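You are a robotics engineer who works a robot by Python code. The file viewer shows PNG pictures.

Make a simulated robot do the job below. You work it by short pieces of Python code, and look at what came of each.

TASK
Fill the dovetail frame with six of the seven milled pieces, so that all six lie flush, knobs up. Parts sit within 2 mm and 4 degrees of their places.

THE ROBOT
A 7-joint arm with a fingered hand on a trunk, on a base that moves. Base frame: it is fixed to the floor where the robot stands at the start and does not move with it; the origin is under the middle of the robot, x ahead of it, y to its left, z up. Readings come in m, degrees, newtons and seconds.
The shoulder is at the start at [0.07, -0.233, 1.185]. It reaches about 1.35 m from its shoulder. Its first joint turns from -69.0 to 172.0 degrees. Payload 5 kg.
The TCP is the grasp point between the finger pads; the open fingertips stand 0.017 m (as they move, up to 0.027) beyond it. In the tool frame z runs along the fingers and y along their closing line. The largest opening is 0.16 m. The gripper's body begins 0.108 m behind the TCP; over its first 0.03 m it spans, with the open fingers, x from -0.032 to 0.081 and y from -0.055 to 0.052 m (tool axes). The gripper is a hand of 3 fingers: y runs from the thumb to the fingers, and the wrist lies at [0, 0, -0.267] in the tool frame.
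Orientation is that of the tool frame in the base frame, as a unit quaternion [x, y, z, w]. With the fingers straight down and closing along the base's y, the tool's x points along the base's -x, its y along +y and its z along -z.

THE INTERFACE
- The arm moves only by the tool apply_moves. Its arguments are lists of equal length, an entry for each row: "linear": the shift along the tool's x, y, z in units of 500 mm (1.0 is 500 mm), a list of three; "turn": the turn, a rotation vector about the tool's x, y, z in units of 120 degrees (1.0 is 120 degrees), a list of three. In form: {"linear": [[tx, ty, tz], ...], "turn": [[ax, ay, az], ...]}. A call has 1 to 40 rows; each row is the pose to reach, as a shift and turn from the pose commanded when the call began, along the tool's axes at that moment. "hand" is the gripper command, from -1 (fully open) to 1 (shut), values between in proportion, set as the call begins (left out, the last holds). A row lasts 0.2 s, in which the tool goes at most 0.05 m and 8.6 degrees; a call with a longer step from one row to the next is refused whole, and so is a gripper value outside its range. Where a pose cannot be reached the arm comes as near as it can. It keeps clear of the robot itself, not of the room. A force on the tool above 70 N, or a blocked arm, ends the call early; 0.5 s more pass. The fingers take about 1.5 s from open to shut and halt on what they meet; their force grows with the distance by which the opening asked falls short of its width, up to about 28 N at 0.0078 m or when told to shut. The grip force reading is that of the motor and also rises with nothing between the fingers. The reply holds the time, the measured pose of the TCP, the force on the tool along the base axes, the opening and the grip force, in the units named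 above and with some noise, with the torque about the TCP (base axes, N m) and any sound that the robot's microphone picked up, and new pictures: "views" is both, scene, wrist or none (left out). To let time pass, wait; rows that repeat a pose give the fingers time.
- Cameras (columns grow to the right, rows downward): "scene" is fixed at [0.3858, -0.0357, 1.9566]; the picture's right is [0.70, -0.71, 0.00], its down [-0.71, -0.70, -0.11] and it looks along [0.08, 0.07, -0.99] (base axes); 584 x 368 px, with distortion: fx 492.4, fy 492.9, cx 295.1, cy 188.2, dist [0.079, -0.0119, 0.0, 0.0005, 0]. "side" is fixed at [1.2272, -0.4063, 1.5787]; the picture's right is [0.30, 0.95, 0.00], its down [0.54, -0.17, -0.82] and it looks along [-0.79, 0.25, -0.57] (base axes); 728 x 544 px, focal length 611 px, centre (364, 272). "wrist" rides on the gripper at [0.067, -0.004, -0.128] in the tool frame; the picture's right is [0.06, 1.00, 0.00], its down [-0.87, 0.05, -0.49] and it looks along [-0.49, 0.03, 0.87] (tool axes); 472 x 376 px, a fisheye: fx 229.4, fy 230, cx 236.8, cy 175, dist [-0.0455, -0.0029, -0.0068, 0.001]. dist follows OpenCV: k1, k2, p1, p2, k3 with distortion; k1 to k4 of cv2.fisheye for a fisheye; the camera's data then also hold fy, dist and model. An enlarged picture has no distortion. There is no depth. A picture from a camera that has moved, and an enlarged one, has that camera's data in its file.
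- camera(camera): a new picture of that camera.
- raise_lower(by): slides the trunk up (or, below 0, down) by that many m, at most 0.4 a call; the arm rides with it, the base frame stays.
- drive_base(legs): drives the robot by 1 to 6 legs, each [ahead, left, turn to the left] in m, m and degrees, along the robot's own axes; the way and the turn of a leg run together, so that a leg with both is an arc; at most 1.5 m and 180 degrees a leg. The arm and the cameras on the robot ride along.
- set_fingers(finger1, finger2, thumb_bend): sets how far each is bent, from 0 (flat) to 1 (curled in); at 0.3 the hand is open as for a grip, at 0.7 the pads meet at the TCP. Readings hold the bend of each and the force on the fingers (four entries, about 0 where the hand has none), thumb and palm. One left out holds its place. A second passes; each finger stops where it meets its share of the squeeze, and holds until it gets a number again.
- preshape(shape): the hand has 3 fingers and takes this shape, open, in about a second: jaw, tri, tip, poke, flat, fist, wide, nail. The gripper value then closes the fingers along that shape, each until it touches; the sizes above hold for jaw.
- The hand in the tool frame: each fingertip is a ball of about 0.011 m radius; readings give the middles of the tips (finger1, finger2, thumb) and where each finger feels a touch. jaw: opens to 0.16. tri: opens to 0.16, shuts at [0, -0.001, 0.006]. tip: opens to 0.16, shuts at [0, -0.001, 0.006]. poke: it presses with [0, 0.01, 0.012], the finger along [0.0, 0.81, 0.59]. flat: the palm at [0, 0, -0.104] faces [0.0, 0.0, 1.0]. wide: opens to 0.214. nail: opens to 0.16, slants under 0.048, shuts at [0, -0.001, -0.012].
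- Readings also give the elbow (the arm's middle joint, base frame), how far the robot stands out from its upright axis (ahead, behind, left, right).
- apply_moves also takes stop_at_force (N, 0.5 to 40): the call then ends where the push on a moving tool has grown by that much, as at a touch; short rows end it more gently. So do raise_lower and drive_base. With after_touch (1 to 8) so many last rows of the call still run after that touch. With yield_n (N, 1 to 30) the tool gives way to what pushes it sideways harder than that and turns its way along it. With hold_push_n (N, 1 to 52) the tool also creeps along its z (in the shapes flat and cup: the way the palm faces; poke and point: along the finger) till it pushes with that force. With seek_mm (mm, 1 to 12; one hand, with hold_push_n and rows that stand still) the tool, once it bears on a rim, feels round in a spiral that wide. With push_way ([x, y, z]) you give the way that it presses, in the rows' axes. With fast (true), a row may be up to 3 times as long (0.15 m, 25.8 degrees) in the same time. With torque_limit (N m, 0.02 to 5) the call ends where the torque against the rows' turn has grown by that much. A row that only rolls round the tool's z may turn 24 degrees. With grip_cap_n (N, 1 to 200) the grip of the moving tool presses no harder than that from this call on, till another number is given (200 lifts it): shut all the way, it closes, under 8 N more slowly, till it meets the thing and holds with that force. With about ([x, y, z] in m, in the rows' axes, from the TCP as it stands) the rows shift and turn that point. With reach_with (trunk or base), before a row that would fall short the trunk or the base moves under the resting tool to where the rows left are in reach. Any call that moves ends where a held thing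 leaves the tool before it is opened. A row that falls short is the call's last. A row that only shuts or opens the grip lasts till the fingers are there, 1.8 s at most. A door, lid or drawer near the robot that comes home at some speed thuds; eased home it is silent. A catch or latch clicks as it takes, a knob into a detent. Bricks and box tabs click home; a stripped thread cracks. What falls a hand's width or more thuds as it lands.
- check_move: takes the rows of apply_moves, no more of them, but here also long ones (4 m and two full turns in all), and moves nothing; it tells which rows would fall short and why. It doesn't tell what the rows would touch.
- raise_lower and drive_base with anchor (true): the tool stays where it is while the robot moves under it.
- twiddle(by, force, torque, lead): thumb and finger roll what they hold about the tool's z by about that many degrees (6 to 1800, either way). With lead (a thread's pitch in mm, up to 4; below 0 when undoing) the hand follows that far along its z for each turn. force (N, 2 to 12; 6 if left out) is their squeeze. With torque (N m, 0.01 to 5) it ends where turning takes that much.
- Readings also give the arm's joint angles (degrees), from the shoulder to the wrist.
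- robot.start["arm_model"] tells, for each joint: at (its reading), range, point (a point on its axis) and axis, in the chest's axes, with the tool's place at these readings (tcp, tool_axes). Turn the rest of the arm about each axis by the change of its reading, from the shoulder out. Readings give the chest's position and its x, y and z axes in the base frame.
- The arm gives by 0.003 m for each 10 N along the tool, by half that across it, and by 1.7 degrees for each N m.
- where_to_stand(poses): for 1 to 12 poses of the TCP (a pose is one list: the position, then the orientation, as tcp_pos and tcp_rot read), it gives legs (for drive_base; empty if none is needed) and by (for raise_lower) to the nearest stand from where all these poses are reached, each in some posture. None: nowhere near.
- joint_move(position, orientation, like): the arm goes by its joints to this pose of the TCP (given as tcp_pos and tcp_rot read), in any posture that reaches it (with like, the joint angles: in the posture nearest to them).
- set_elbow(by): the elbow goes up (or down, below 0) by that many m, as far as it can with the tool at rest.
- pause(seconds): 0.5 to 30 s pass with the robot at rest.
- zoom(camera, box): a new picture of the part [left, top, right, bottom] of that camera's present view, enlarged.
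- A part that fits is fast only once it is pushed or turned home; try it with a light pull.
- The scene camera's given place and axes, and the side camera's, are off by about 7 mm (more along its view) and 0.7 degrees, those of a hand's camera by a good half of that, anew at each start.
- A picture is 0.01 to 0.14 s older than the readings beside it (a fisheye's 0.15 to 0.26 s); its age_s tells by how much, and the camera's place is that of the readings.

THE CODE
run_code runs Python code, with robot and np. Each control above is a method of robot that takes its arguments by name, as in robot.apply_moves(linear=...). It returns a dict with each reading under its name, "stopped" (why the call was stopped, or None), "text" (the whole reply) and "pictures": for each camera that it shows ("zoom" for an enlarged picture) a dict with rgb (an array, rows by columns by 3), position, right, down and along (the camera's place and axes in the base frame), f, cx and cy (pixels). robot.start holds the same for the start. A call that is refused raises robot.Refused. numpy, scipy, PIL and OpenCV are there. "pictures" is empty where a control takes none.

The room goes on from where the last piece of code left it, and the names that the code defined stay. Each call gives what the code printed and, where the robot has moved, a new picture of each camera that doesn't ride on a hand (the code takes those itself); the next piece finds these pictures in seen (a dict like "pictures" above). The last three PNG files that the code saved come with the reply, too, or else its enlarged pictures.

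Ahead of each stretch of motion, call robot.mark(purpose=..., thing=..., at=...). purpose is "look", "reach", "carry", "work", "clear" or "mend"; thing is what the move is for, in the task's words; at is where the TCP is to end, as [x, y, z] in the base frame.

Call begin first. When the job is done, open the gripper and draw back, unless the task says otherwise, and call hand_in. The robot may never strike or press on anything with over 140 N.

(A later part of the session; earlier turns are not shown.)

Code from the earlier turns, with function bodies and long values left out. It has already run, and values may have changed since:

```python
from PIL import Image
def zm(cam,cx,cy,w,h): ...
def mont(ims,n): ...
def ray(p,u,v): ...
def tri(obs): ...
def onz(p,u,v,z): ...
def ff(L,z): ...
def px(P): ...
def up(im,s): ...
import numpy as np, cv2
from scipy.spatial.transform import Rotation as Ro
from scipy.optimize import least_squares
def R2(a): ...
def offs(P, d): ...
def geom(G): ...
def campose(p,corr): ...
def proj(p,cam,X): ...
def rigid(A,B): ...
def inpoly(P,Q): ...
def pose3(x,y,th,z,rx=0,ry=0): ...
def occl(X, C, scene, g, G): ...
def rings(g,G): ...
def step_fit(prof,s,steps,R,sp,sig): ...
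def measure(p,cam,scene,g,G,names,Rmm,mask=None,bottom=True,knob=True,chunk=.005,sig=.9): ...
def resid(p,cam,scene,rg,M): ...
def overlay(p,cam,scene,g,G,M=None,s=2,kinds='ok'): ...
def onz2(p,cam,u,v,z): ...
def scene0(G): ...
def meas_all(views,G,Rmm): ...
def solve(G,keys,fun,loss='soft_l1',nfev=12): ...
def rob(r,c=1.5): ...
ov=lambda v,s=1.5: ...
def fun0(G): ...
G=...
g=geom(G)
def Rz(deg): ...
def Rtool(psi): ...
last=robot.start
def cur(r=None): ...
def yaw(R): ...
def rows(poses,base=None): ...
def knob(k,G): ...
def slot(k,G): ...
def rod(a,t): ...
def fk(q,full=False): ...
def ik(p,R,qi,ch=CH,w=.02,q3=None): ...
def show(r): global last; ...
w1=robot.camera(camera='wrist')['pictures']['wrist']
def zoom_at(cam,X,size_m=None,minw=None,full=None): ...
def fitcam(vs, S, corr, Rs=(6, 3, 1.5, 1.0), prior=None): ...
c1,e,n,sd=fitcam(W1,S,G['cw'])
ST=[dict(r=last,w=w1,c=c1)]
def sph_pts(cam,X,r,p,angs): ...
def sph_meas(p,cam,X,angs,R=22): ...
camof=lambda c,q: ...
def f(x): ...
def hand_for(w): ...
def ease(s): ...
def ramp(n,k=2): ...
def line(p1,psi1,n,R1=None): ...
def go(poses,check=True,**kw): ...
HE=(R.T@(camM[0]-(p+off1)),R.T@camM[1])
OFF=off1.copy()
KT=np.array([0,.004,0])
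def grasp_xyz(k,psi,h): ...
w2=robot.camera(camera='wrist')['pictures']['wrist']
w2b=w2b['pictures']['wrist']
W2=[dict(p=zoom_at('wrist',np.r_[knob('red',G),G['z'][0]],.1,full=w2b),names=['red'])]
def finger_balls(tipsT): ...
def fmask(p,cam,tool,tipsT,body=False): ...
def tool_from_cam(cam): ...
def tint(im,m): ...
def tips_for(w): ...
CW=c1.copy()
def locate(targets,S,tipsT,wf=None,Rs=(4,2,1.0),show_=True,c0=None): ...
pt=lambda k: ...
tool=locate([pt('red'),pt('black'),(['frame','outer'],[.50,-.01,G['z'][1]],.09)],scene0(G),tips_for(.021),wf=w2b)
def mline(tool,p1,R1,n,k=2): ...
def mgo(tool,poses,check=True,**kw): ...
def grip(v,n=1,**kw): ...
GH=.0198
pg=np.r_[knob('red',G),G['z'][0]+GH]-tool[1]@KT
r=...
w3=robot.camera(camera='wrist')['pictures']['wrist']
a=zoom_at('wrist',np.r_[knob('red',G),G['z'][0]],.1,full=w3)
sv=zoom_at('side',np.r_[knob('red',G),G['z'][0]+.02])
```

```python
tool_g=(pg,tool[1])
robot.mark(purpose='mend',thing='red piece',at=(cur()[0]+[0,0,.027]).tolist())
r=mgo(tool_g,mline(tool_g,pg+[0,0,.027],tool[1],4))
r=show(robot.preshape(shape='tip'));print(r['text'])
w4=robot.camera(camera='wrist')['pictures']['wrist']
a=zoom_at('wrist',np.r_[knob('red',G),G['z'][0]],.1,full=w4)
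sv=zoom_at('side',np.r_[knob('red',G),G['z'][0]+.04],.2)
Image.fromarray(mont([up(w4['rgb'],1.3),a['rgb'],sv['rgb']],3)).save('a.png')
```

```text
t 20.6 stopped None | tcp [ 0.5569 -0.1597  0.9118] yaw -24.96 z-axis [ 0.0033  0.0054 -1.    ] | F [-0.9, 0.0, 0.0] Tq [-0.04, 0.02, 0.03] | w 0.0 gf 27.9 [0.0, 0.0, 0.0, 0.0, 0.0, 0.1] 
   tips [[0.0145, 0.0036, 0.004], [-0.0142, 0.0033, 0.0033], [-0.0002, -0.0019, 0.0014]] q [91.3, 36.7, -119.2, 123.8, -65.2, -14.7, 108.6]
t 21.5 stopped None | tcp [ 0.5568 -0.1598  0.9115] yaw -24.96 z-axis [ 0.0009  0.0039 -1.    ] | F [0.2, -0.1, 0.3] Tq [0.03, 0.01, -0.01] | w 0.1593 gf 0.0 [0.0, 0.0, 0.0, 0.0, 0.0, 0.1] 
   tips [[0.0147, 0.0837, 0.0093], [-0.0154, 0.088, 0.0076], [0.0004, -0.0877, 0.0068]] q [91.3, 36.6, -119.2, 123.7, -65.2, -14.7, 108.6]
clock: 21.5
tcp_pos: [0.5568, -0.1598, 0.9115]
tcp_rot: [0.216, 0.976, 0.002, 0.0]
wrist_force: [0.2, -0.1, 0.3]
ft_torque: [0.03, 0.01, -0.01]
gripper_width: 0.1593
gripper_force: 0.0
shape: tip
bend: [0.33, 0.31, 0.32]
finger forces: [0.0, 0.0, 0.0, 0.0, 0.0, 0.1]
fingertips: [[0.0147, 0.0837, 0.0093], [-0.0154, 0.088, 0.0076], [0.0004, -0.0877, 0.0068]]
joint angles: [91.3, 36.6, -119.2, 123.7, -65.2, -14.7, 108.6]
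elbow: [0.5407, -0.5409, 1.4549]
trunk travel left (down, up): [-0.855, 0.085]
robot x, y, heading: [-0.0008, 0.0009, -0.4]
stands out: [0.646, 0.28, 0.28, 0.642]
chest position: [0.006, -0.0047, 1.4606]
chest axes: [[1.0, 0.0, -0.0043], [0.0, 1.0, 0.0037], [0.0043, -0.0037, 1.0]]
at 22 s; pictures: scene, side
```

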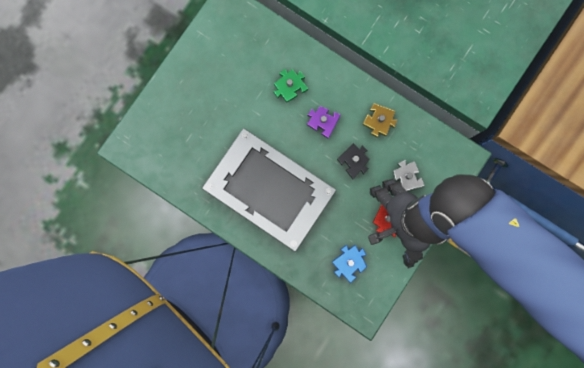

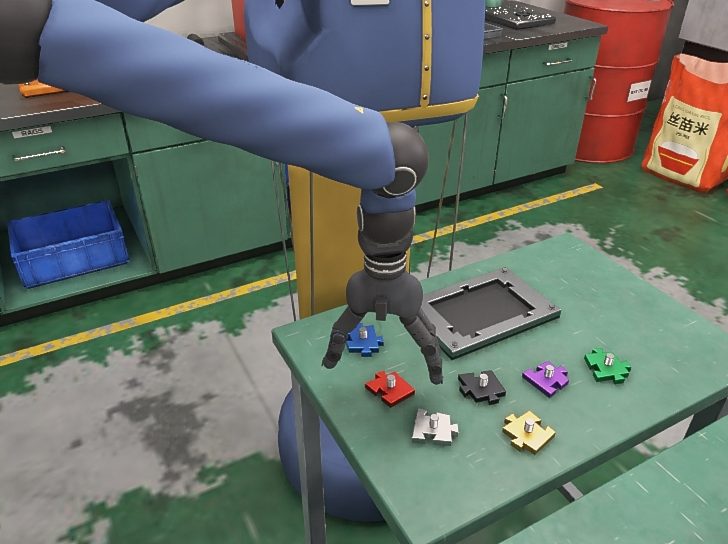

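```python
def pose6(k,x):
    # x: knob-base position (3), yaw, tilt x, tilt y
    R=Ro.from_rotvec([x[4],x[5],0]).as_matrix()@Ro.from_rotvec([0,0,x[3]]).as_matrix()
    return R,np.array(x[:3])-R@np.r_[G['k'+k],0]
def fitobj(k,vs,S,x0,free=(0,1,3),Rs=(3,1.5,1.0),psig=None,knob_=True):
    x=np.array(x0,float);free=list(free);rg=rings(g,G);psig=np.array(psig if psig is not None else [.02,.02,.02,.3,.3,.3])
    def mk(y):
        xx=x.copy();xx[free]=y;return xx
    for Rmm in Rs:
        S=dict(S);S[k]=pose6(k,x)
        for v in vs: v['M']=measure(v['p'],v['cam'],S,g,G,[k],Rmm,mask=v.get('mask'),knob=knob_,chunk=.004)
        def f(y):
            xx=mk(y);SS={k:pose6(k,xx)}
            return np.concatenate([rob(resid(v['p'],v['cam'],SS,rg,v['M'])/.7,max(1,Rmm)) for v in vs]+[(xx-x0)/psig])
        s=least_squares(f,x[free],x_scale=np.array([.001,.001,.001,.03,.03,.03])[free]);x=mk(s.x)
    S[k]=pose6(k,x);sd=np.sqrt(np.diag(np.linalg.inv(s.jac.T@s.jac)))
    print(k,'knob base',x[:3],'yaw %.2f tilt %.2f %.2f'%tuple(np.degrees(x[3:])),'rms %.2f n'%np.sqrt(np.mean(s.fun**2)),[sum(len(a) for a in v['M'].values()) for v in vs],'sd',(sd*1e3).round(2))
    return x,S
def setpose(k,x): G['p'+k]=np.r_[x[:2]-R2(x[3])@G['k'+k],x[3]]
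w4=robot.camera(camera='wrist')['pictures']['wrist']
tool=locate([pt('blue'),pt('black'),(['frame','outer'],[.50,-.01,G['z'][1]],.09)],scene0(G),tips_for(.16),wf=w4,show_=False)
x0=np.r_[knob('red',G)+(tool[1]@[0,.0115,0])[:2],G['z'][0],G['pred'][2],0,0]
a=zoom_at('wrist',x0[:3],.1,full=w4);sv=zoom_at('side',x0[:3])
vs=[dict(p=a,cam=campose(a,ST[-1]['c'])),dict(p=sv,cam=campose(sv,G['cd']))]
x,S=fitobj('red',vs,scene0(G),x0,Rs=(5,3,1.5,1,1));print('moved',x[:2]-knob('red',G),np.degrees(x[3]-G['pred'][2]))
Image.fromarray(mont([overlay(v['p'],v['cam'],S,g,G,v['M'],1.3) for v in vs],2)).save('a.png')
```

```text
corr [-3.2084 -2.3865 -0.1679 -2.1253  0.2604  4.763 ] rms 0.52 n 405 
 tool in model [ 0.5597 -0.1608  0.9093] yaw -24.97 z-axis [-0.0005  0.0091 -1.    ] minus reading [ 2.8687 -1.0025 -2.1993]
red knob base [ 0.5645 -0.1482  0.8615] yaw -161.07 tilt 0.00 0.00 rms 0.57 n [153, 165] sd [0.03 0.03 1.26]
moved [0.0041 0.0091] -0.6929466641691565
at 22 s; pictures: a.png
```

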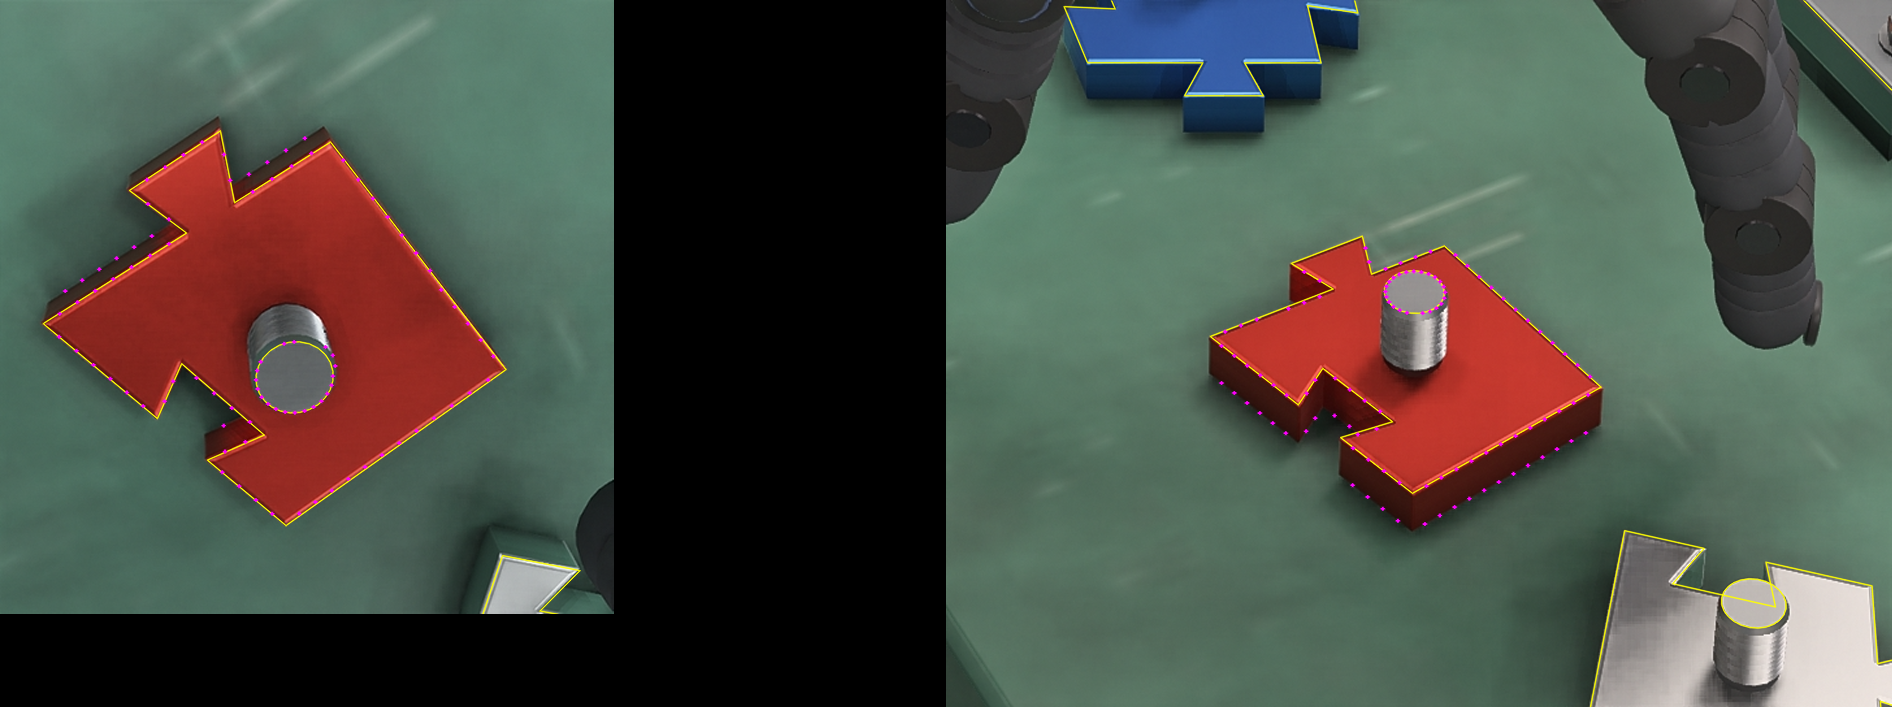

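```python
setpose('red',x)
ph=np.r_[knob('red',G),G['z'][0]+.042]-tool[1]@np.array([0,.002,0])
robot.mark(purpose='reach',thing='red piece',at=(np.r_[knob('red',G),G['z'][0]+GH]-OFF).tolist())
r=mgo(tool,mline(tool,ph,tool[1],12),hand=hand_for(.022));print(r['text'])
w5=robot.camera(camera='wrist')['pictures']['wrist']
a=zoom_at('wrist',np.r_[knob('red',G),G['z'][0]],.1,full=w5)
sv=zoom_at('side',np.r_[knob('red',G),G['z'][0]+.03])
Image.fromarray(mont([up(a['rgb'],1.3),up(sv['rgb'],1.2)],2)).save('a.png')
```

```text
t 26.6 stopped None | tcp [ 0.56   -0.1489  0.9052] yaw -24.96 z-axis [ 0.0009  0.0039 -1.    ] | F [-0.9, -0.1, 0.4] Tq [-0.01, -0.01, -0.04] | w 0.0208 gf 0.1 [0.1, 0.0, 0.0, 0.0, 0.1, 0.0] 
   tips [[0.0152, 0.0211, 0.0073], [-0.0153, 0.021, 0.0061], [-0.0003, -0.0227, 0.0053]] q [90.4, 35.2, -119.4, 122.5, -64.6, -15.2, 108.8]
clock: 26.6
tcp_pos: [0.56, -0.1489, 0.9052]
tcp_rot: [0.216, 0.976, 0.002, 0.0]
wrist_force: [-0.9, -0.1, 0.4]
ft_torque: [-0.01, -0.01, -0.04]
gripper_width: 0.0208
gripper_force: 0.1
shape: tip
bend: [0.65, 0.65, 0.65]
finger forces: [0.1, 0.0, 0.0, 0.0, 0.1, 0.0]
fingertips: [[0.0152, 0.0211, 0.0073], [-0.0153, 0.021, 0.0061], [-0.0003, -0.0227, 0.0053]]
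joint angles: [90.4, 35.2, -119.4, 122.5, -64.6, -15.2, 108.8]
elbow: [0.5473, -0.5296, 1.4494]
joints allow a turn about the tool's z of: [60.0, -280.0]
trunk travel left (down, up): [-0.855, 0.085]
robot x, y, heading: [-0.0008, 0.0009, -0.4]
stands out: [0.649, 0.28, 0.28, 0.63]
chest position: [0.0071, -0.0051, 1.466]
chest axes: [[1.0, 0.0, -0.0044], [0.0, 1.0, 0.0036], [0.0044, -0.0036, 1.0]]
at 27 s; pictures: scene, side, a.png
```

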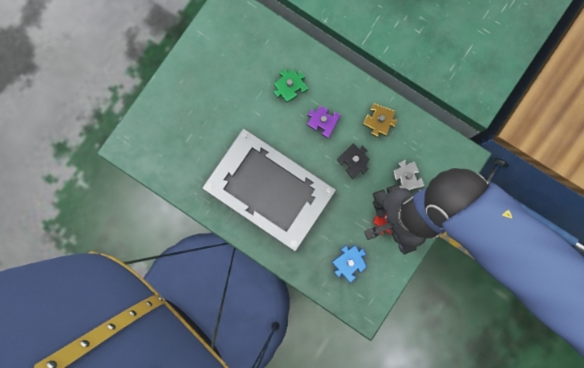

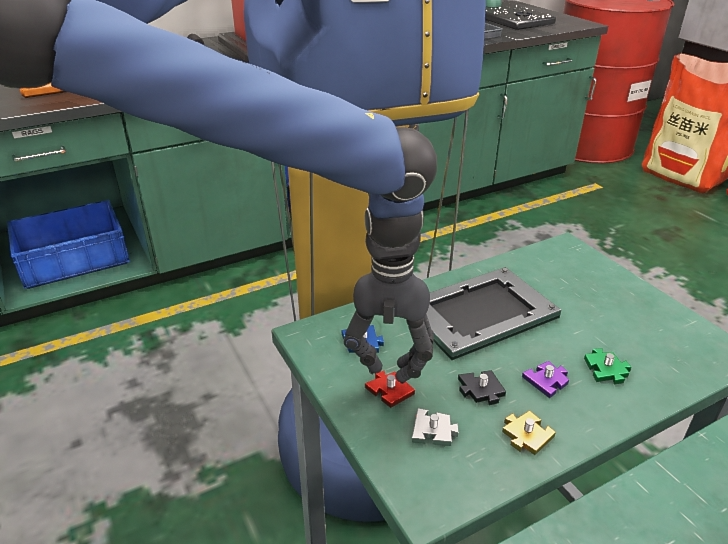

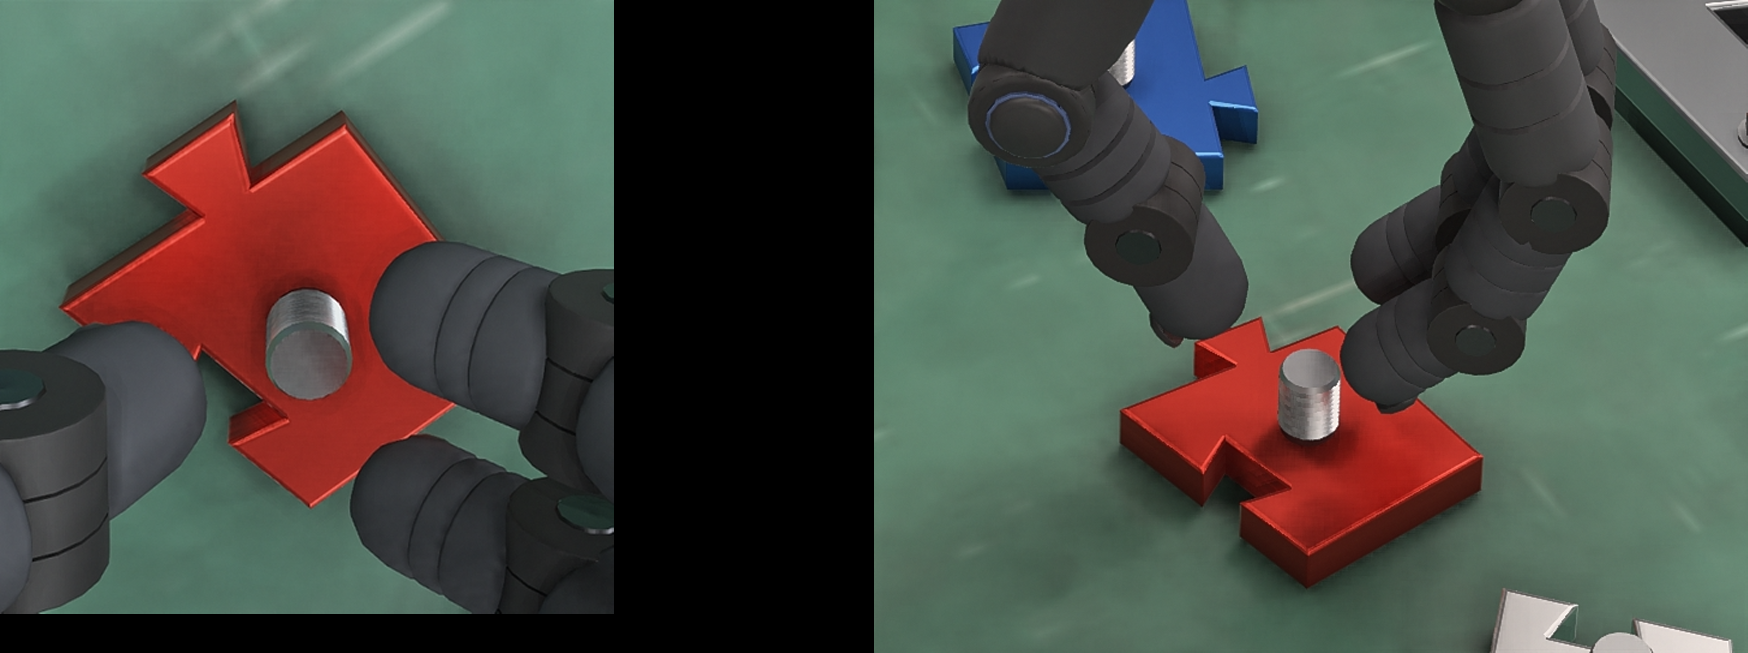

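```python
tool=locate([pt('red'),pt('black'),(['frame','outer'],[.50,-.01,G['z'][1]],.09)],scene0(G),tips_for(.021),wf=w5,show_=False)
pg=np.r_[knob('red',G),G['z'][0]+.0195]-tool[1]@KT
r=mgo(tool,mline(tool,pg,tool[1],4),stop_at_force=4)
if r['stopped'] is None:
    r=grip(hand_for(.0025),grip_cap_n=7);print(r['text'])
w3=robot.camera(camera='wrist')['pictures']['wrist']
a=zoom_at('wrist',np.r_[knob('red',G),G['z'][0]],.1,full=w3)
sv=zoom_at('side',np.r_[knob('red',G),G['z'][0]+.02])
Image.fromarray(mont([up(a['rgb'],1.5),up(sv['rgb'],1.2)],2)).save('a.png')
```

```text
corr [-2.0379 -0.323  -1.0705 -2.8866 -7.4104  1.2689] rms 0.55 n 423 
 tool in model [ 0.5615 -0.1504  0.9044] yaw -25.07 z-axis [-0.0033  0.0018 -1.    ] minus reading [ 1.5437 -1.4703 -0.8073]
t 28.1 stopped None | tcp [ 0.5623 -0.1506  0.8826] yaw -24.96 z-axis [ 0.0009  0.0039 -1.    ] | F [0.0, 0.5, -0.3] Tq [-0.01, 0.01, -0.01] | w 0.0208 gf 0.0 [0.0, 0.0, 0.1, 0.1, 0.0, 0.0] 
   tips [[0.0152, 0.0211, 0.0073], [-0.0153, 0.021, 0.0061], [-0.0003, -0.0227, 0.0053]] q [88.5, 35.2, -119.8, 120.8, -63.5, -16.6, 107.0]
t 29.4 stopped None | tcp [ 0.5617 -0.151   0.8812] yaw -24.96 z-axis [ 0.0009  0.0039 -1.    ] | F [-0.4, 0.4, -0.4] Tq [0.0, 0.01, 0.0] | w 0.0007 gf 5.0 [2.6, 2.4, 0.1, 0.1, 3.7, 0.0] 
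   tips [[0.0151, 0.0084, 0.0066], [-0.0152, 0.0092, 0.0053], [-0.0001, -0.0118, 0.0035]] q [88.4, 35.2, -119.8, 120.8, -63.5, -16.6, 107.0]
clock: 29.4
tcp_pos: [0.5617, -0.151, 0.8812]
tcp_rot: [0.216, 0.976, 0.002, 0.0]
wrist_force: [-0.4, 0.4, -0.4]
mean force: [-0.19, 0.34, 0.07]
ft_torque: [0.0, 0.01, 0.0]
gripper_width: 0.0007
gripper_force: 5.0
shape: tip
bend: [0.71, 0.7, 0.69]
finger forces: [2.6, 2.4, 0.1, 0.1, 3.7, 0.0]
fingertips: [[0.0151, 0.0084, 0.0066], [-0.0152, 0.0092, 0.0053], [-0.0001, -0.0118, 0.0035]]
touch: [[0.0065, 0.0065, 0.006], [-0.0068, 0.0082, 0.0062], [0.0, -0.0016, 0.0048]]
joint angles: [88.4, 35.2, -119.8, 120.8, -63.5, -16.6, 107.0]
elbow: [0.5498, -0.528, 1.4335]
joints allow a turn about the tool's z of: [60.0, -280.0]
trunk travel left (down, up): [-0.855, 0.085]
robot x, y, heading: [-0.0008, 0.0009, -0.4]
stands out: [0.655, 0.28, 0.28, 0.63]
chest position: [0.0071, -0.0051, 1.4659]
chest axes: [[1.0, 0.0, -0.0044], [0.0, 1.0, 0.0036], [0.0044, -0.0036, 1.0]]
at 29 s; pictures: scene, side, a.png
```

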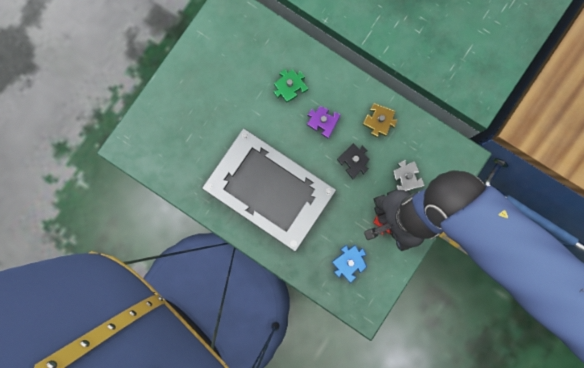

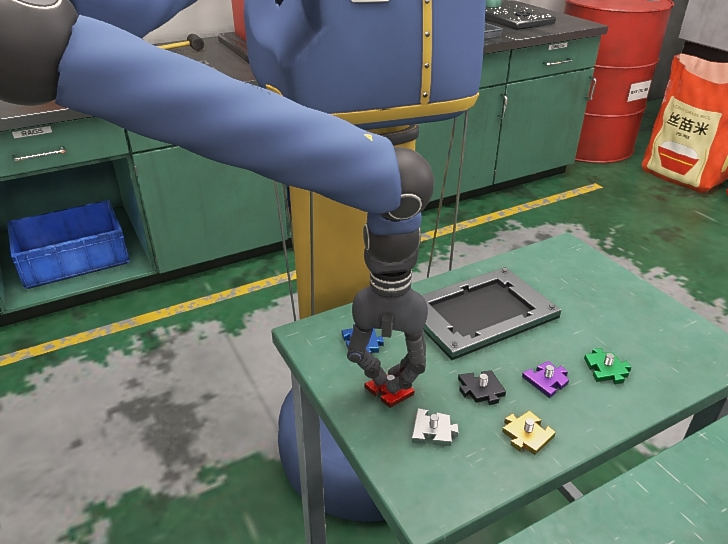

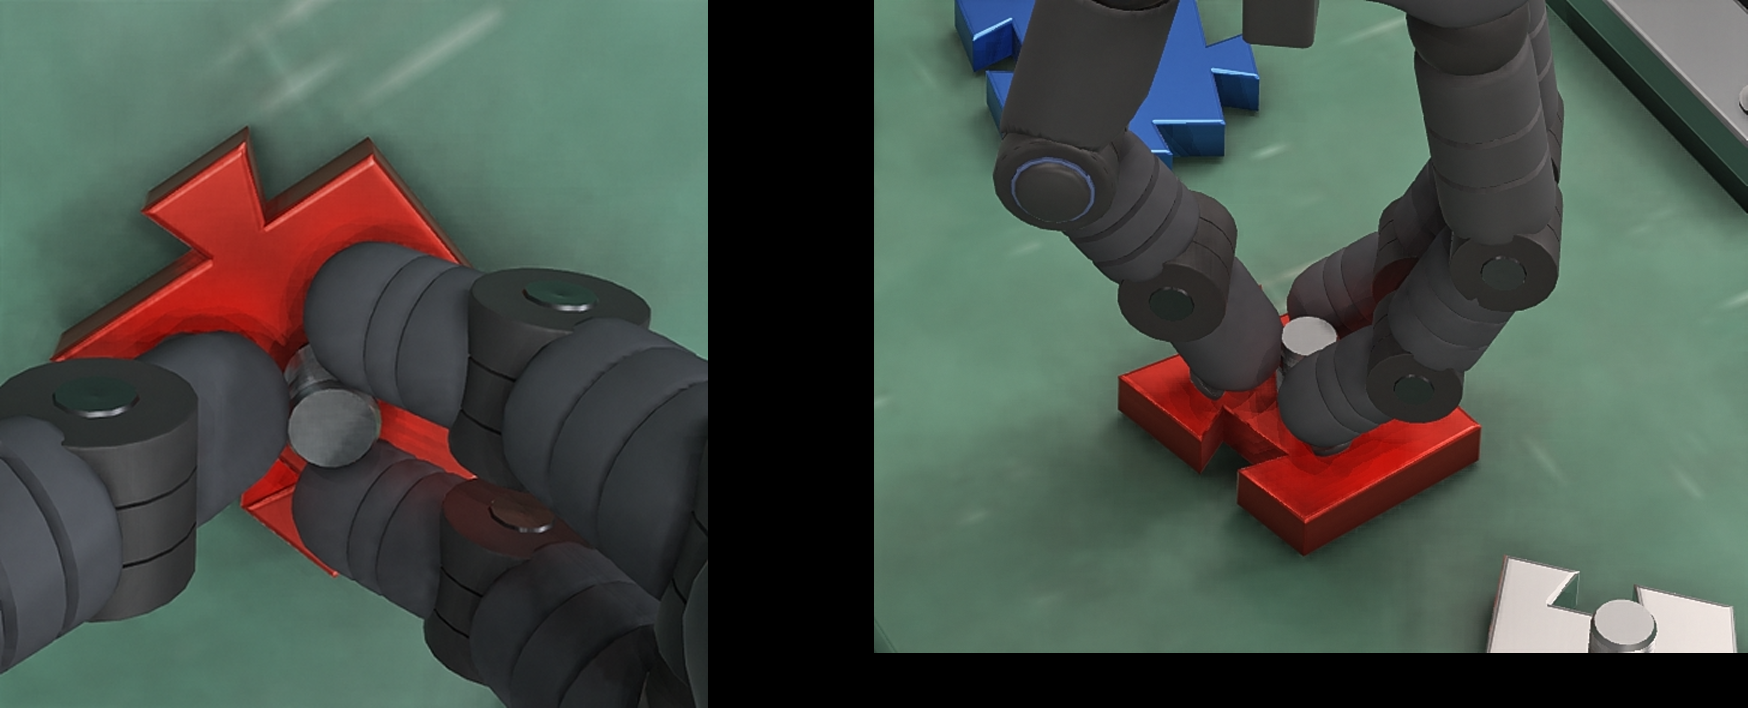

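```python
print(robot.check_move(linear=[[0,0,0]],turn=[[0,0,0]])['text'])
a0=a
w3=robot.camera(camera='wrist');print(w3['text']);w3=w3['pictures']['wrist']
a=zoom_at('wrist',np.r_[knob('red',G),G['z'][0]],.1,full=w3)
d=np.abs(a['rgb'].astype(int)-a0['rgb']).clip(0,60)*4
Image.fromarray(mont([up(a0['rgb'],1.3),up(a['rgb'],1.3),up(d.astype(np.uint8),1.3)],3)).save('a.png')
print(a0['cx'],a['cx'],a0['cy'],a['cy'])
```

```text
every row is in reach
fingertips at the last pose, as now bent (base frame): [[0.552, -0.135, 0.876], [0.58, -0.147, 0.876], [0.557, -0.161, 0.878]]
taken
198.3 198.3 305.5 305.5
at 29 s; pictures: scene, side, a.png
```

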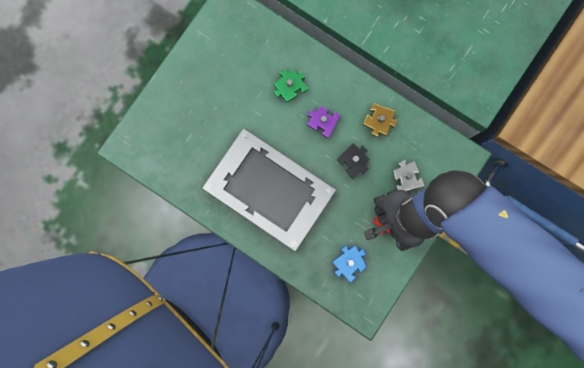

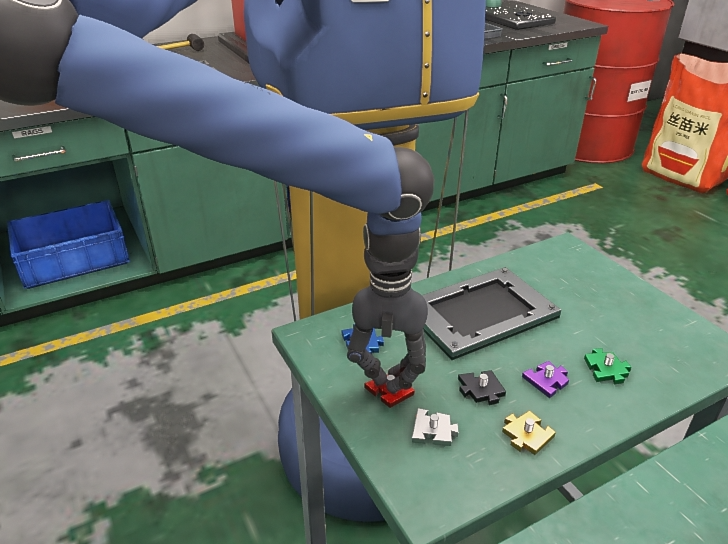

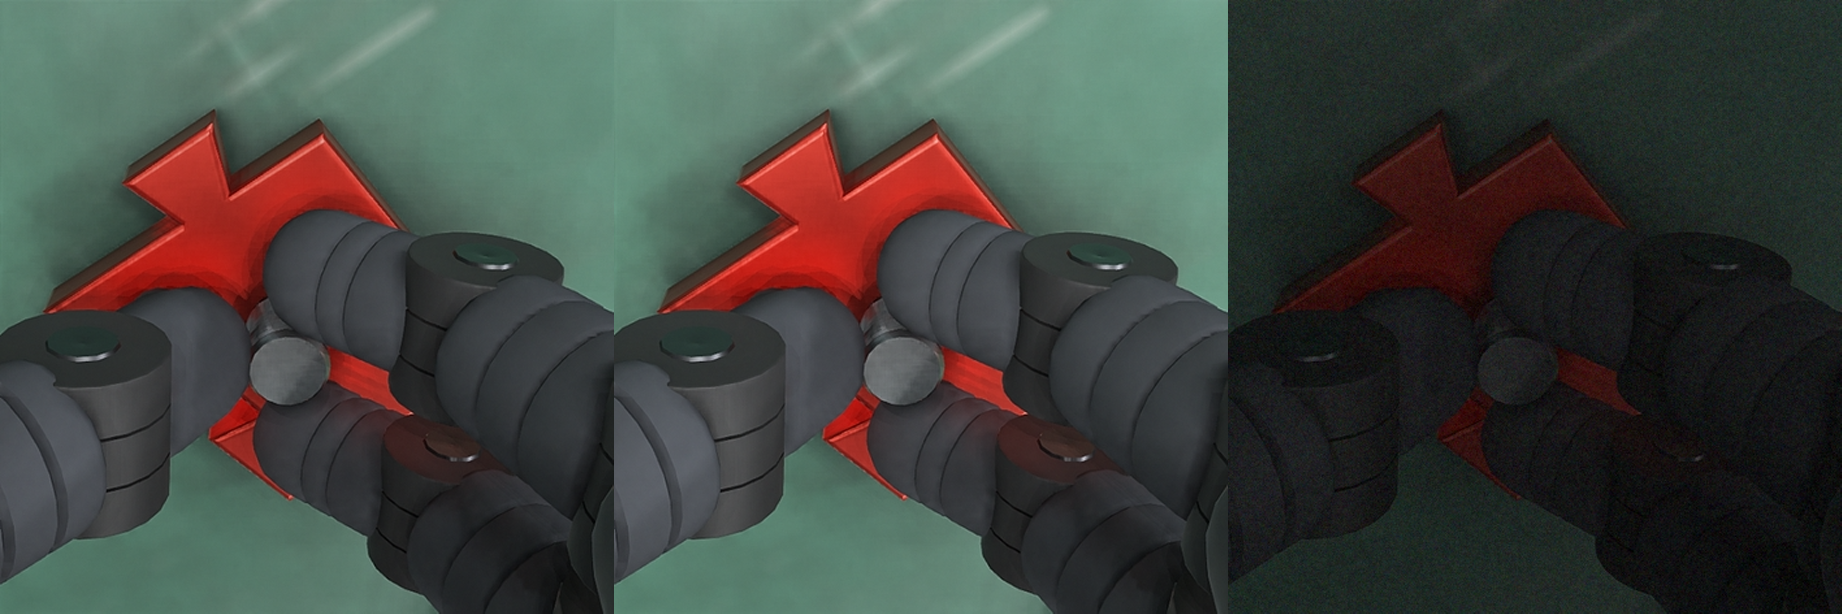

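```python
def xof(k): return np.r_[knob(k,G),G['z'][0],G['p'+k][2],0,0]
def x_from_pose(k,R,t):
    z=R[:,2];ax=np.cross([0,0,1],z);n=np.linalg.norm(ax);rv=ax/n*np.arcsin(n) if n>1e-9 else np.zeros(3)
    Q=Ro.from_rotvec(rv).as_matrix().T@R
    return np.r_[t+R@np.r_[G['k'+k],0],np.arctan2(Q[1,0],Q[0,0]),rv[:2]]
def held_views(k,x,wf,c,tool,tipsT,side=True):
    a=zoom_at('wrist',x[:3],.1,full=wf);vs=[dict(p=a,cam=campose(a,c))]
    if side:
        sv=zoom_at('side',x[:3]);vs.append(dict(p=sv,cam=campose(sv,G['cd'])))
    for i,v in enumerate(vs): v['mask']=fmask(v['p'],v['cam'],tool,tipsT,body=i>0)
    return vs
def rel(tool,P): return tool[1].T@P[0],tool[1].T@(P[1]-tool[0])
def ab(tool,H): return tool[1]@H[0],tool[0]+tool[1]@H[1]
def inhand(k,tool,x):
    H=rel(tool,pose6(k,x));kb=H[1]+H[0]@np.r_[G['k'+k],0]
    print('  in hand: knob base',(kb*1e3).round(2),'normal',H[0][:,2],'yaw rel %.2f'%((np.degrees(x[3])-yaw(tool[1])+180)%360-180));return H
REF1=[pt('black'),pt('blue'),(['frame','outer'],[.50,-.01,G['z'][1]],.09)]
tool=locate(REF1,scene0(G),last['fingertips'],wf=w3,show_=False)
vs=held_views('red',xof('red'),w3,ST[-1]['c'],tool,last['fingertips'])
x,S=fitobj('red',vs,scene0(G),xof('red'),free=range(6));H0=inhand('red',tool,x)
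robot.mark(purpose='carry',thing='red piece',at=(np.r_[slot('red',G),G['z'][1]+GH]-OFF).tolist())
p1=tool[0]+[0,0,.012]
r=mgo(tool,mline(tool,p1,tool[1],4,1)+[(p1,tool[1])]*2);print(r['text'])
wf=robot.camera(camera='wrist')['pictures']['wrist']
tool=locate(REF1,scene0(G),last['fingertips'],wf=wf,show_=False)
x0=x_from_pose('red',*ab(tool,H0))
vs=held_views('red',x0,wf,ST[-1]['c'],tool,last['fingertips'])
x,S=fitobj('red',vs,scene0(G),x0,free=range(6),Rs=(4,2,1,1));H1=inhand('red',tool,x)
Image.fromarray(mont([tint(overlay(v['p'],v['cam'],S,g,G,v['M'],1.3),v['mask']) for v in vs],2)).save('a.png')
```

```text
corr [-1.7361 -0.6554 -1.6215 -2.4373  1.3794  3.1421] rms 0.51 n 380 
 tool in model [ 0.5634 -0.1528  0.8802] yaw -24.98 z-axis [ 0.0001  0.0098 -1.    ] minus reading [ 1.7073 -1.8413 -0.9603]
red knob base [ 0.5643 -0.1491  0.8611] yaw -160.70 tilt -0.69 0.92 rms 0.45 n [46, 83] sd [0.05 0.07 0.08 2.08 3.99 4.46]
  in hand: knob base [ 0.67  3.63 19.17] normal [-0.0054  0.0266 -0.9996] yaw rel -135.72
t 30.8 stopped None | tcp [ 0.5619 -0.1503  0.8943] yaw -24.96 z-axis [ 0.0009  0.0039 -1.    ] | F [0.0, 0.5, -0.3] Tq [-0.01, 0.0, -0.05] | w 0.0001 gf 6.9 [0.1, 0.0, 0.0, 0.0, 0.0, 0.1] 
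   tips [[0.0151, 0.0048, 0.0042], [-0.0149, 0.0066, 0.0051], [-0.0002, -0.0071, 0.0033]] q [89.9, 35.1, -120.1, 121.7, -63.7, -15.7, 107.9]
clock: 30.8
tcp_pos: [0.5619, -0.1503, 0.8943]
tcp_rot: [0.216, 0.976, 0.002, 0.0]
wrist_force: [0.0, 0.5, -0.3]
mean force: [-0.06, 0.12, -0.28]
ft_torque: [-0.01, 0.0, -0.05]
gripper_width: 0.0001
gripper_force: 6.9
shape: tip
bend: [0.72, 0.72, 0.72]
finger forces: [0.1, 0.0, 0.0, 0.0, 0.0, 0.1]
fingertips: [[0.0151, 0.0048, 0.0042], [-0.0149, 0.0066, 0.0051], [-0.0002, -0.0071, 0.0033]]
joint angles: [89.9, 35.1, -120.1, 121.7, -63.7, -15.7, 107.9]
elbow: [0.5448, -0.5292, 1.4468]
joints allow a turn about the tool's z of: [60.0, -280.0]
trunk travel left (down, up): [-0.855, 0.085]
robot x, y, heading: [-0.0008, 0.0009, -0.4]
stands out: [0.652, 0.28, 0.28, 0.629]
chest position: [0.0071, -0.0061, 1.4637]
chest axes: [[1.0, 0.0, -0.0044], [0.0, 1.0, 0.0036], [0.0044, -0.0036, 1.0]]
corr [-3.6037 -1.1447 -1.05   -2.6122  1.4241  1.9959] rms 0.51 n 422 
 tool in model [ 0.5633 -0.1521  0.892 ] yaw -24.97 z-axis [-0.0002  0.0092 -1.    ] minus reading [ 1.3533 -1.7929 -2.3102]
red knob base [ 0.5631 -0.1466  0.8696] yaw -163.34 tilt 0.62 0.25 rms 0.54 n [54, 30] sd [0.06 0.09 0.12 2.61 8.18 7.48]
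  in hand: knob base [ 2.34  4.75 22.44] normal [-0.0044  0.0001 -1.    ] yaw rel -138.38
at 31 s; pictures: scene, side, a.png
```

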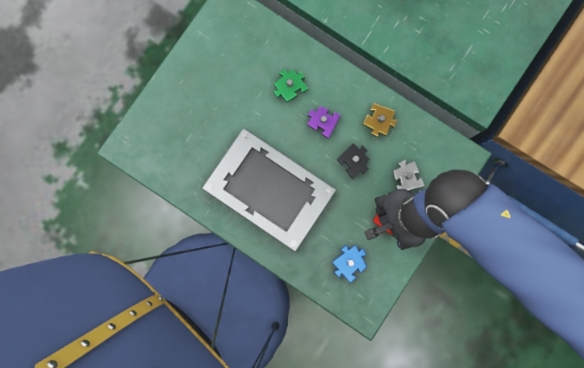

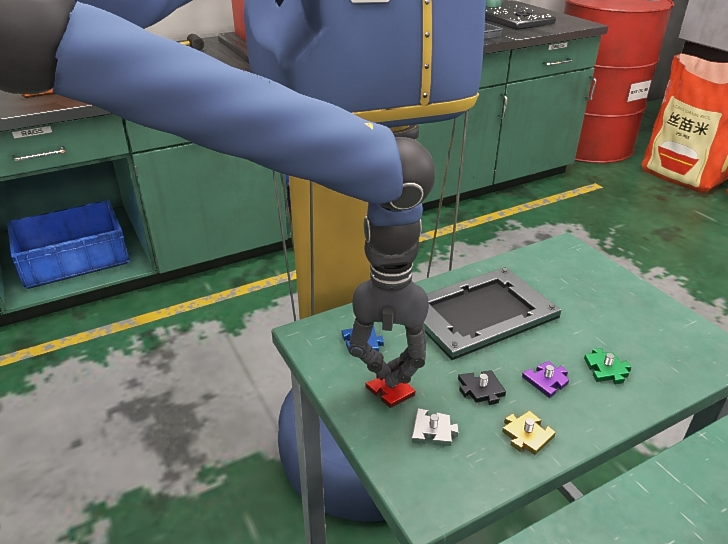

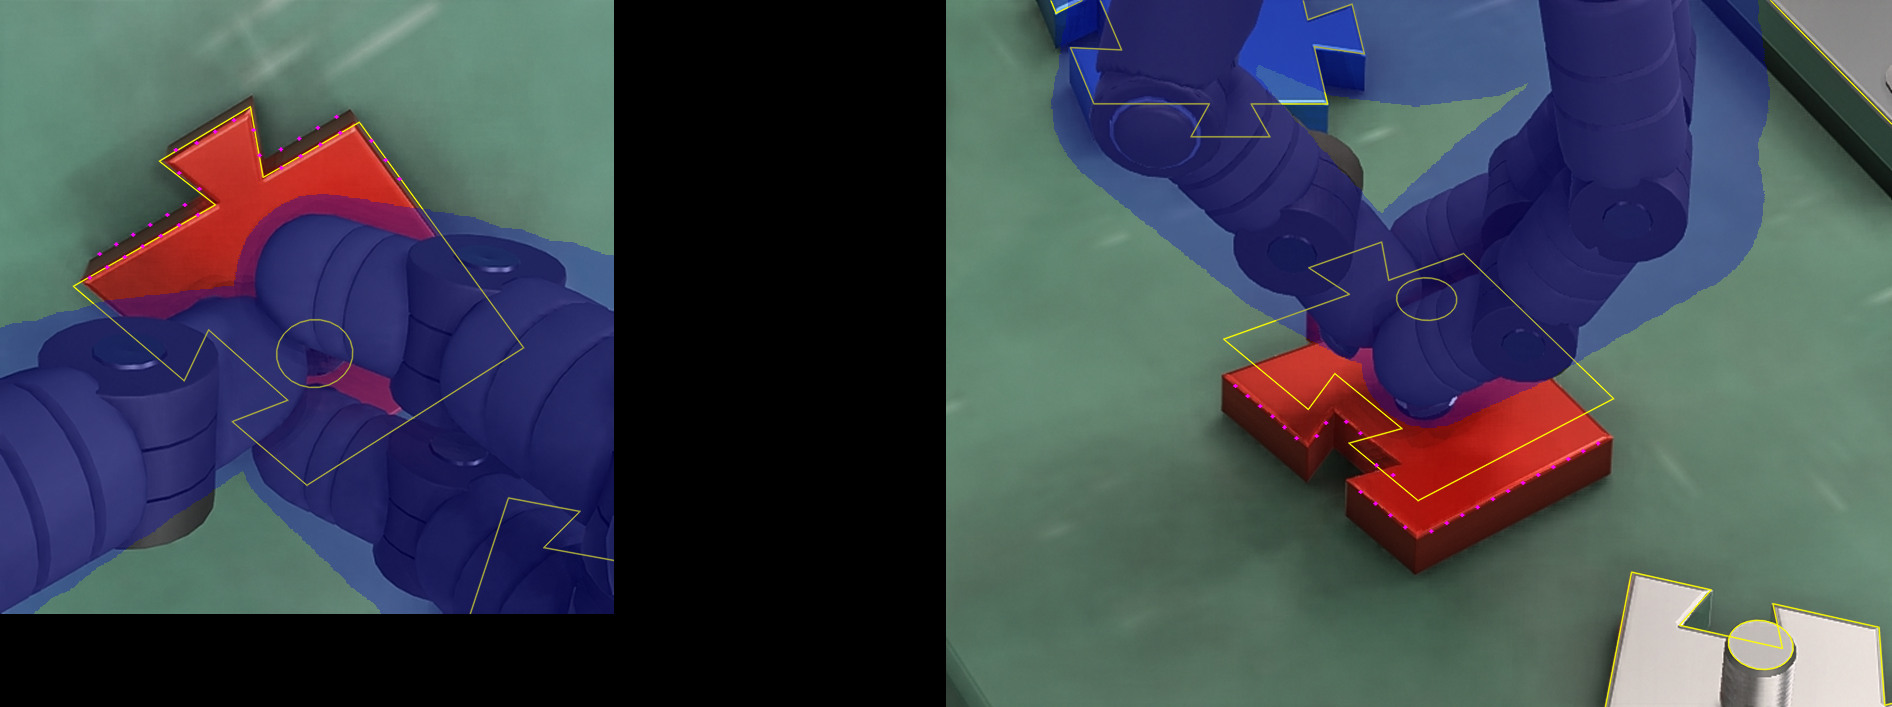

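```python
vs=held_views('red',xof('red'),wf,ST[-1]['c'],tool,last['fingertips'])
x,S=fitobj('red',vs,scene0(G),xof('red'),Rs=(4,2,1,1));setpose('red',x)
KT=np.array([.0077,0,0])
pa=np.r_[knob('red',G),G['z'][0]+.026]-tool[1]@KT
robot.mark(purpose='mend',thing='red piece',at=(pa-OFF-[0,0,.008]).tolist())
r=mgo(tool,[(tool[0]+[0,0,.001],tool[1])]*3+mline((tool[0]+[0,0,.001],tool[1]),pa,tool[1],4),hand=hand_for(.022))
wf=robot.camera(camera='wrist')['pictures']['wrist']
tool=locate(REF1,scene0(G),last['fingertips'],wf=wf,show_=False)
vs=held_views('red',xof('red'),wf,ST[-1]['c'],tool,last['fingertips'])
x,S=fitobj('red',vs,scene0(G),xof('red'),Rs=(3,1.5,1));H1=inhand('red',tool,x);setpose('red',x)
Image.fromarray(mont([overlay(v['p'],v['cam'],S,g,G,v['M'],1.3) for v in vs],2)).save('a.png')
```

```text
red knob base [ 0.5654 -0.1475  0.8615] yaw -163.41 tilt 0.00 0.00 rms 0.50 n [54, 95] sd [0.04 0.05 1.7 ]
t 32.5 stopped None | tcp [ 0.5706 -0.1484  0.8898] yaw -24.96 z-axis [ 0.0009  0.0039 -1.    ] | F [-0.7, -0.2, -0.4] Tq [0.01, 0.01, 0.0] | w 0.0212 gf 0.0 [0.0, 0.1, 0.0, 0.1, 0.0, 0.0] 
   tips [[0.0144, 0.0221, 0.0058], [-0.0147, 0.0198, 0.0071], [0.0, -0.0226, 0.0044]] q [89.5, 34.7, -119.8, 120.3, -63.6, -15.3, 107.0]
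corr [-4.0105 -1.9216 -2.8811 -3.4928  0.5319  2.3275] rms 0.48 n 412 
 tool in model [ 0.571  -0.15    0.8885] yaw -24.96 z-axis [-0.0003  0.0089 -1.    ] minus reading [ 0.4379 -1.636  -1.2908]
red knob base [ 0.5654 -0.1475  0.8615] yaw -163.37 tilt 0.00 0.00 rms 0.53 n [78, 97] sd [0.03 0.03 1.69]
  in hand: knob base [ 6.05 -0.24 27.05] normal [ 0.004   0.0079 -1.    ] yaw rel -138.40
at 32 s; pictures: scene, side, a.png
```

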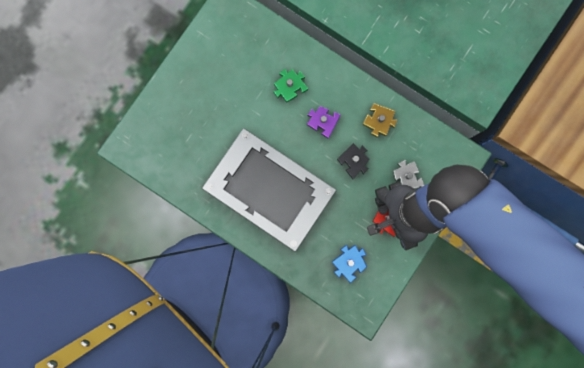

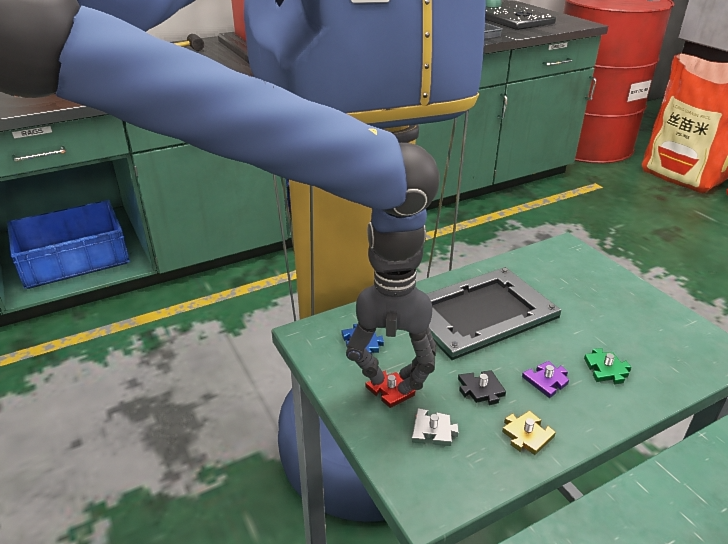

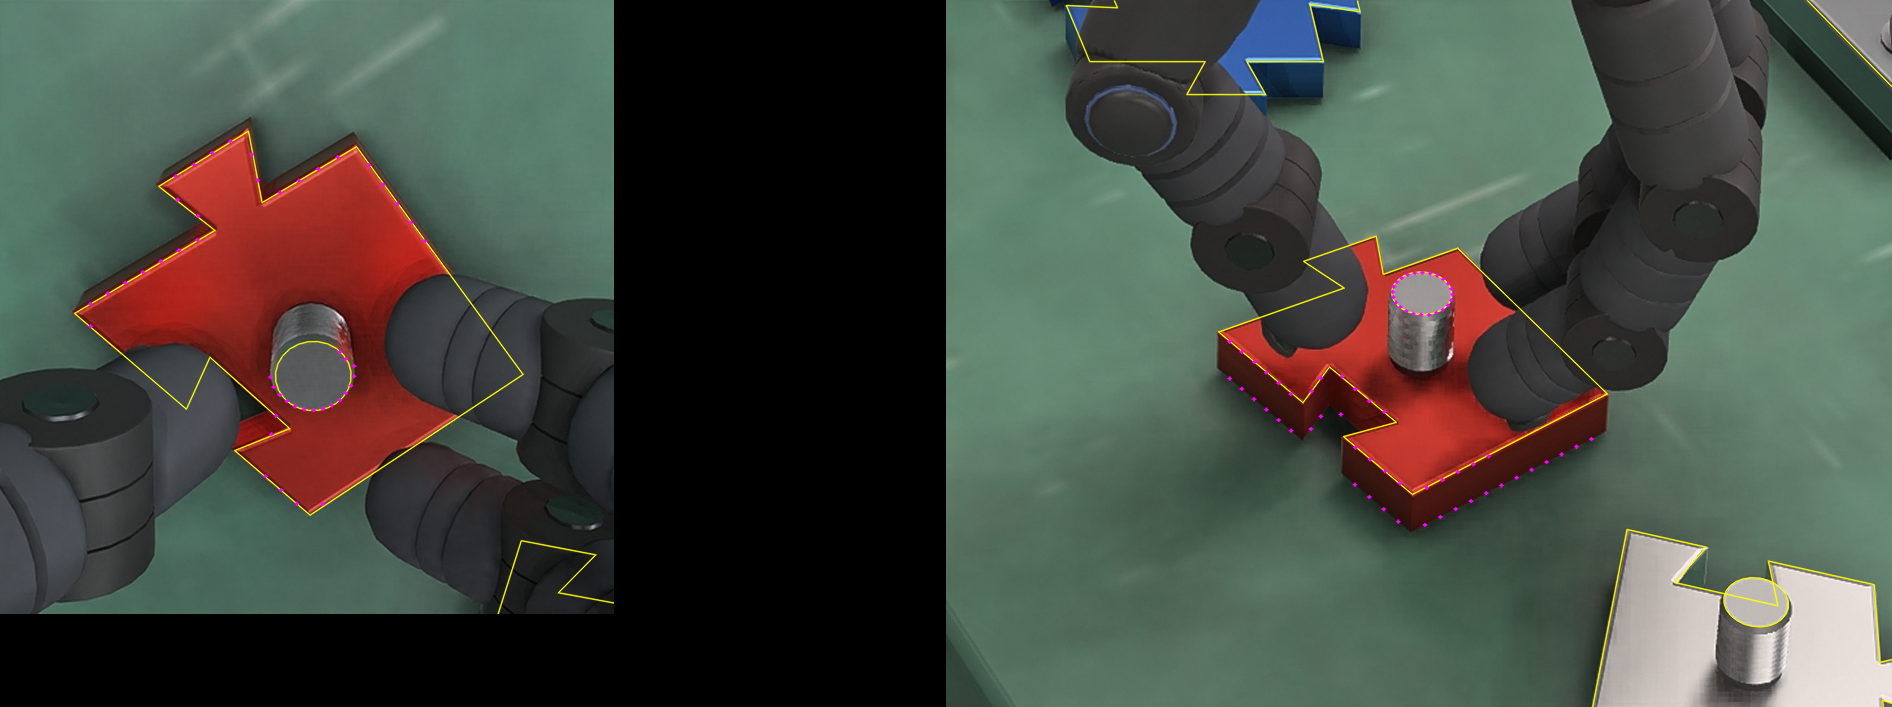

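```python
KT=np.array([.0082,0,0])
pg=np.r_[knob('red',G),G['z'][0]+.0183]-tool[1]@KT
robot.mark(purpose='reach',thing='red piece',at=(pg-OFF).tolist())
r=mgo(tool,mline(tool,pg,tool[1],3,1),stop_at_force=3)
wf=robot.camera(camera='wrist')['pictures']['wrist']
tool=locate(REF1,scene0(G),last['fingertips'],wf=wf,show_=False)
vs=held_views('red',xof('red'),wf,ST[-1]['c'],tool,last['fingertips'])
x,S=fitobj('red',vs,scene0(G),xof('red'),Rs=(2,1));H1=inhand('red',tool,x)
kb_=tool[1].T@(x[:3]-tool[0])
if abs(kb_[0]-.0082)<.0012 and r['stopped'] is None:
    r=grip(1.0,n=3,grip_cap_n=12);print(r['text'])
    wf=robot.camera(camera='wrist')['pictures']['wrist']
    vs=held_views('red',xof('red'),wf,ST[-1]['c'],tool,last['fingertips'])
Image.fromarray(mont([up(v['p']['rgb'],1.3) for v in vs],2)).save('a.png')
```

```text
t 33.9 stopped stopped in row 3: the force on the tool changed by as much as was asked; the commanded pose now lies on the row's line, as far along as the tool got | tcp [ 0.5721 -0.15    0.8814] yaw -24.96 z-axis [ 0.0028  0.0035 -1.    ] | F [0.1, -0.1, 0.0] Tq [0.01, 0.07, -0.02] | w 0.0213 gf 0.0 [0.0, 0.0, 0.1, 0.0, 0.9, 0.1] 
   tips [[0.0144, 0.0221, 0.0058], [-0.0147, 0.0198, 0.0071], [0.0, -0.0226, 0.0044]] q [88.8, 34.8, -120.0, 119.5, -63.1, -15.7, 106.2]
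corr [-3.3841  0.4056  0.9603  1.5022  1.0713  3.9627] rms 0.59 n 353 
 tool in model [ 0.575  -0.1519  0.8787] yaw -24.95 z-axis [-0.0026  0.0092 -1.    ] minus reading [ 2.9142 -1.9209 -2.6525]
red knob base [ 0.5654 -0.1474  0.8615] yaw -163.44 tilt 0.00 0.00 rms 0.52 n [81, 70] sd [0.03 0.03 1.71]
  in hand: knob base [10.53 -0.11 17.33] normal [ 0.0063  0.0072 -1.    ] yaw rel -138.48
at 34 s; pictures: scene, side, a.png
```

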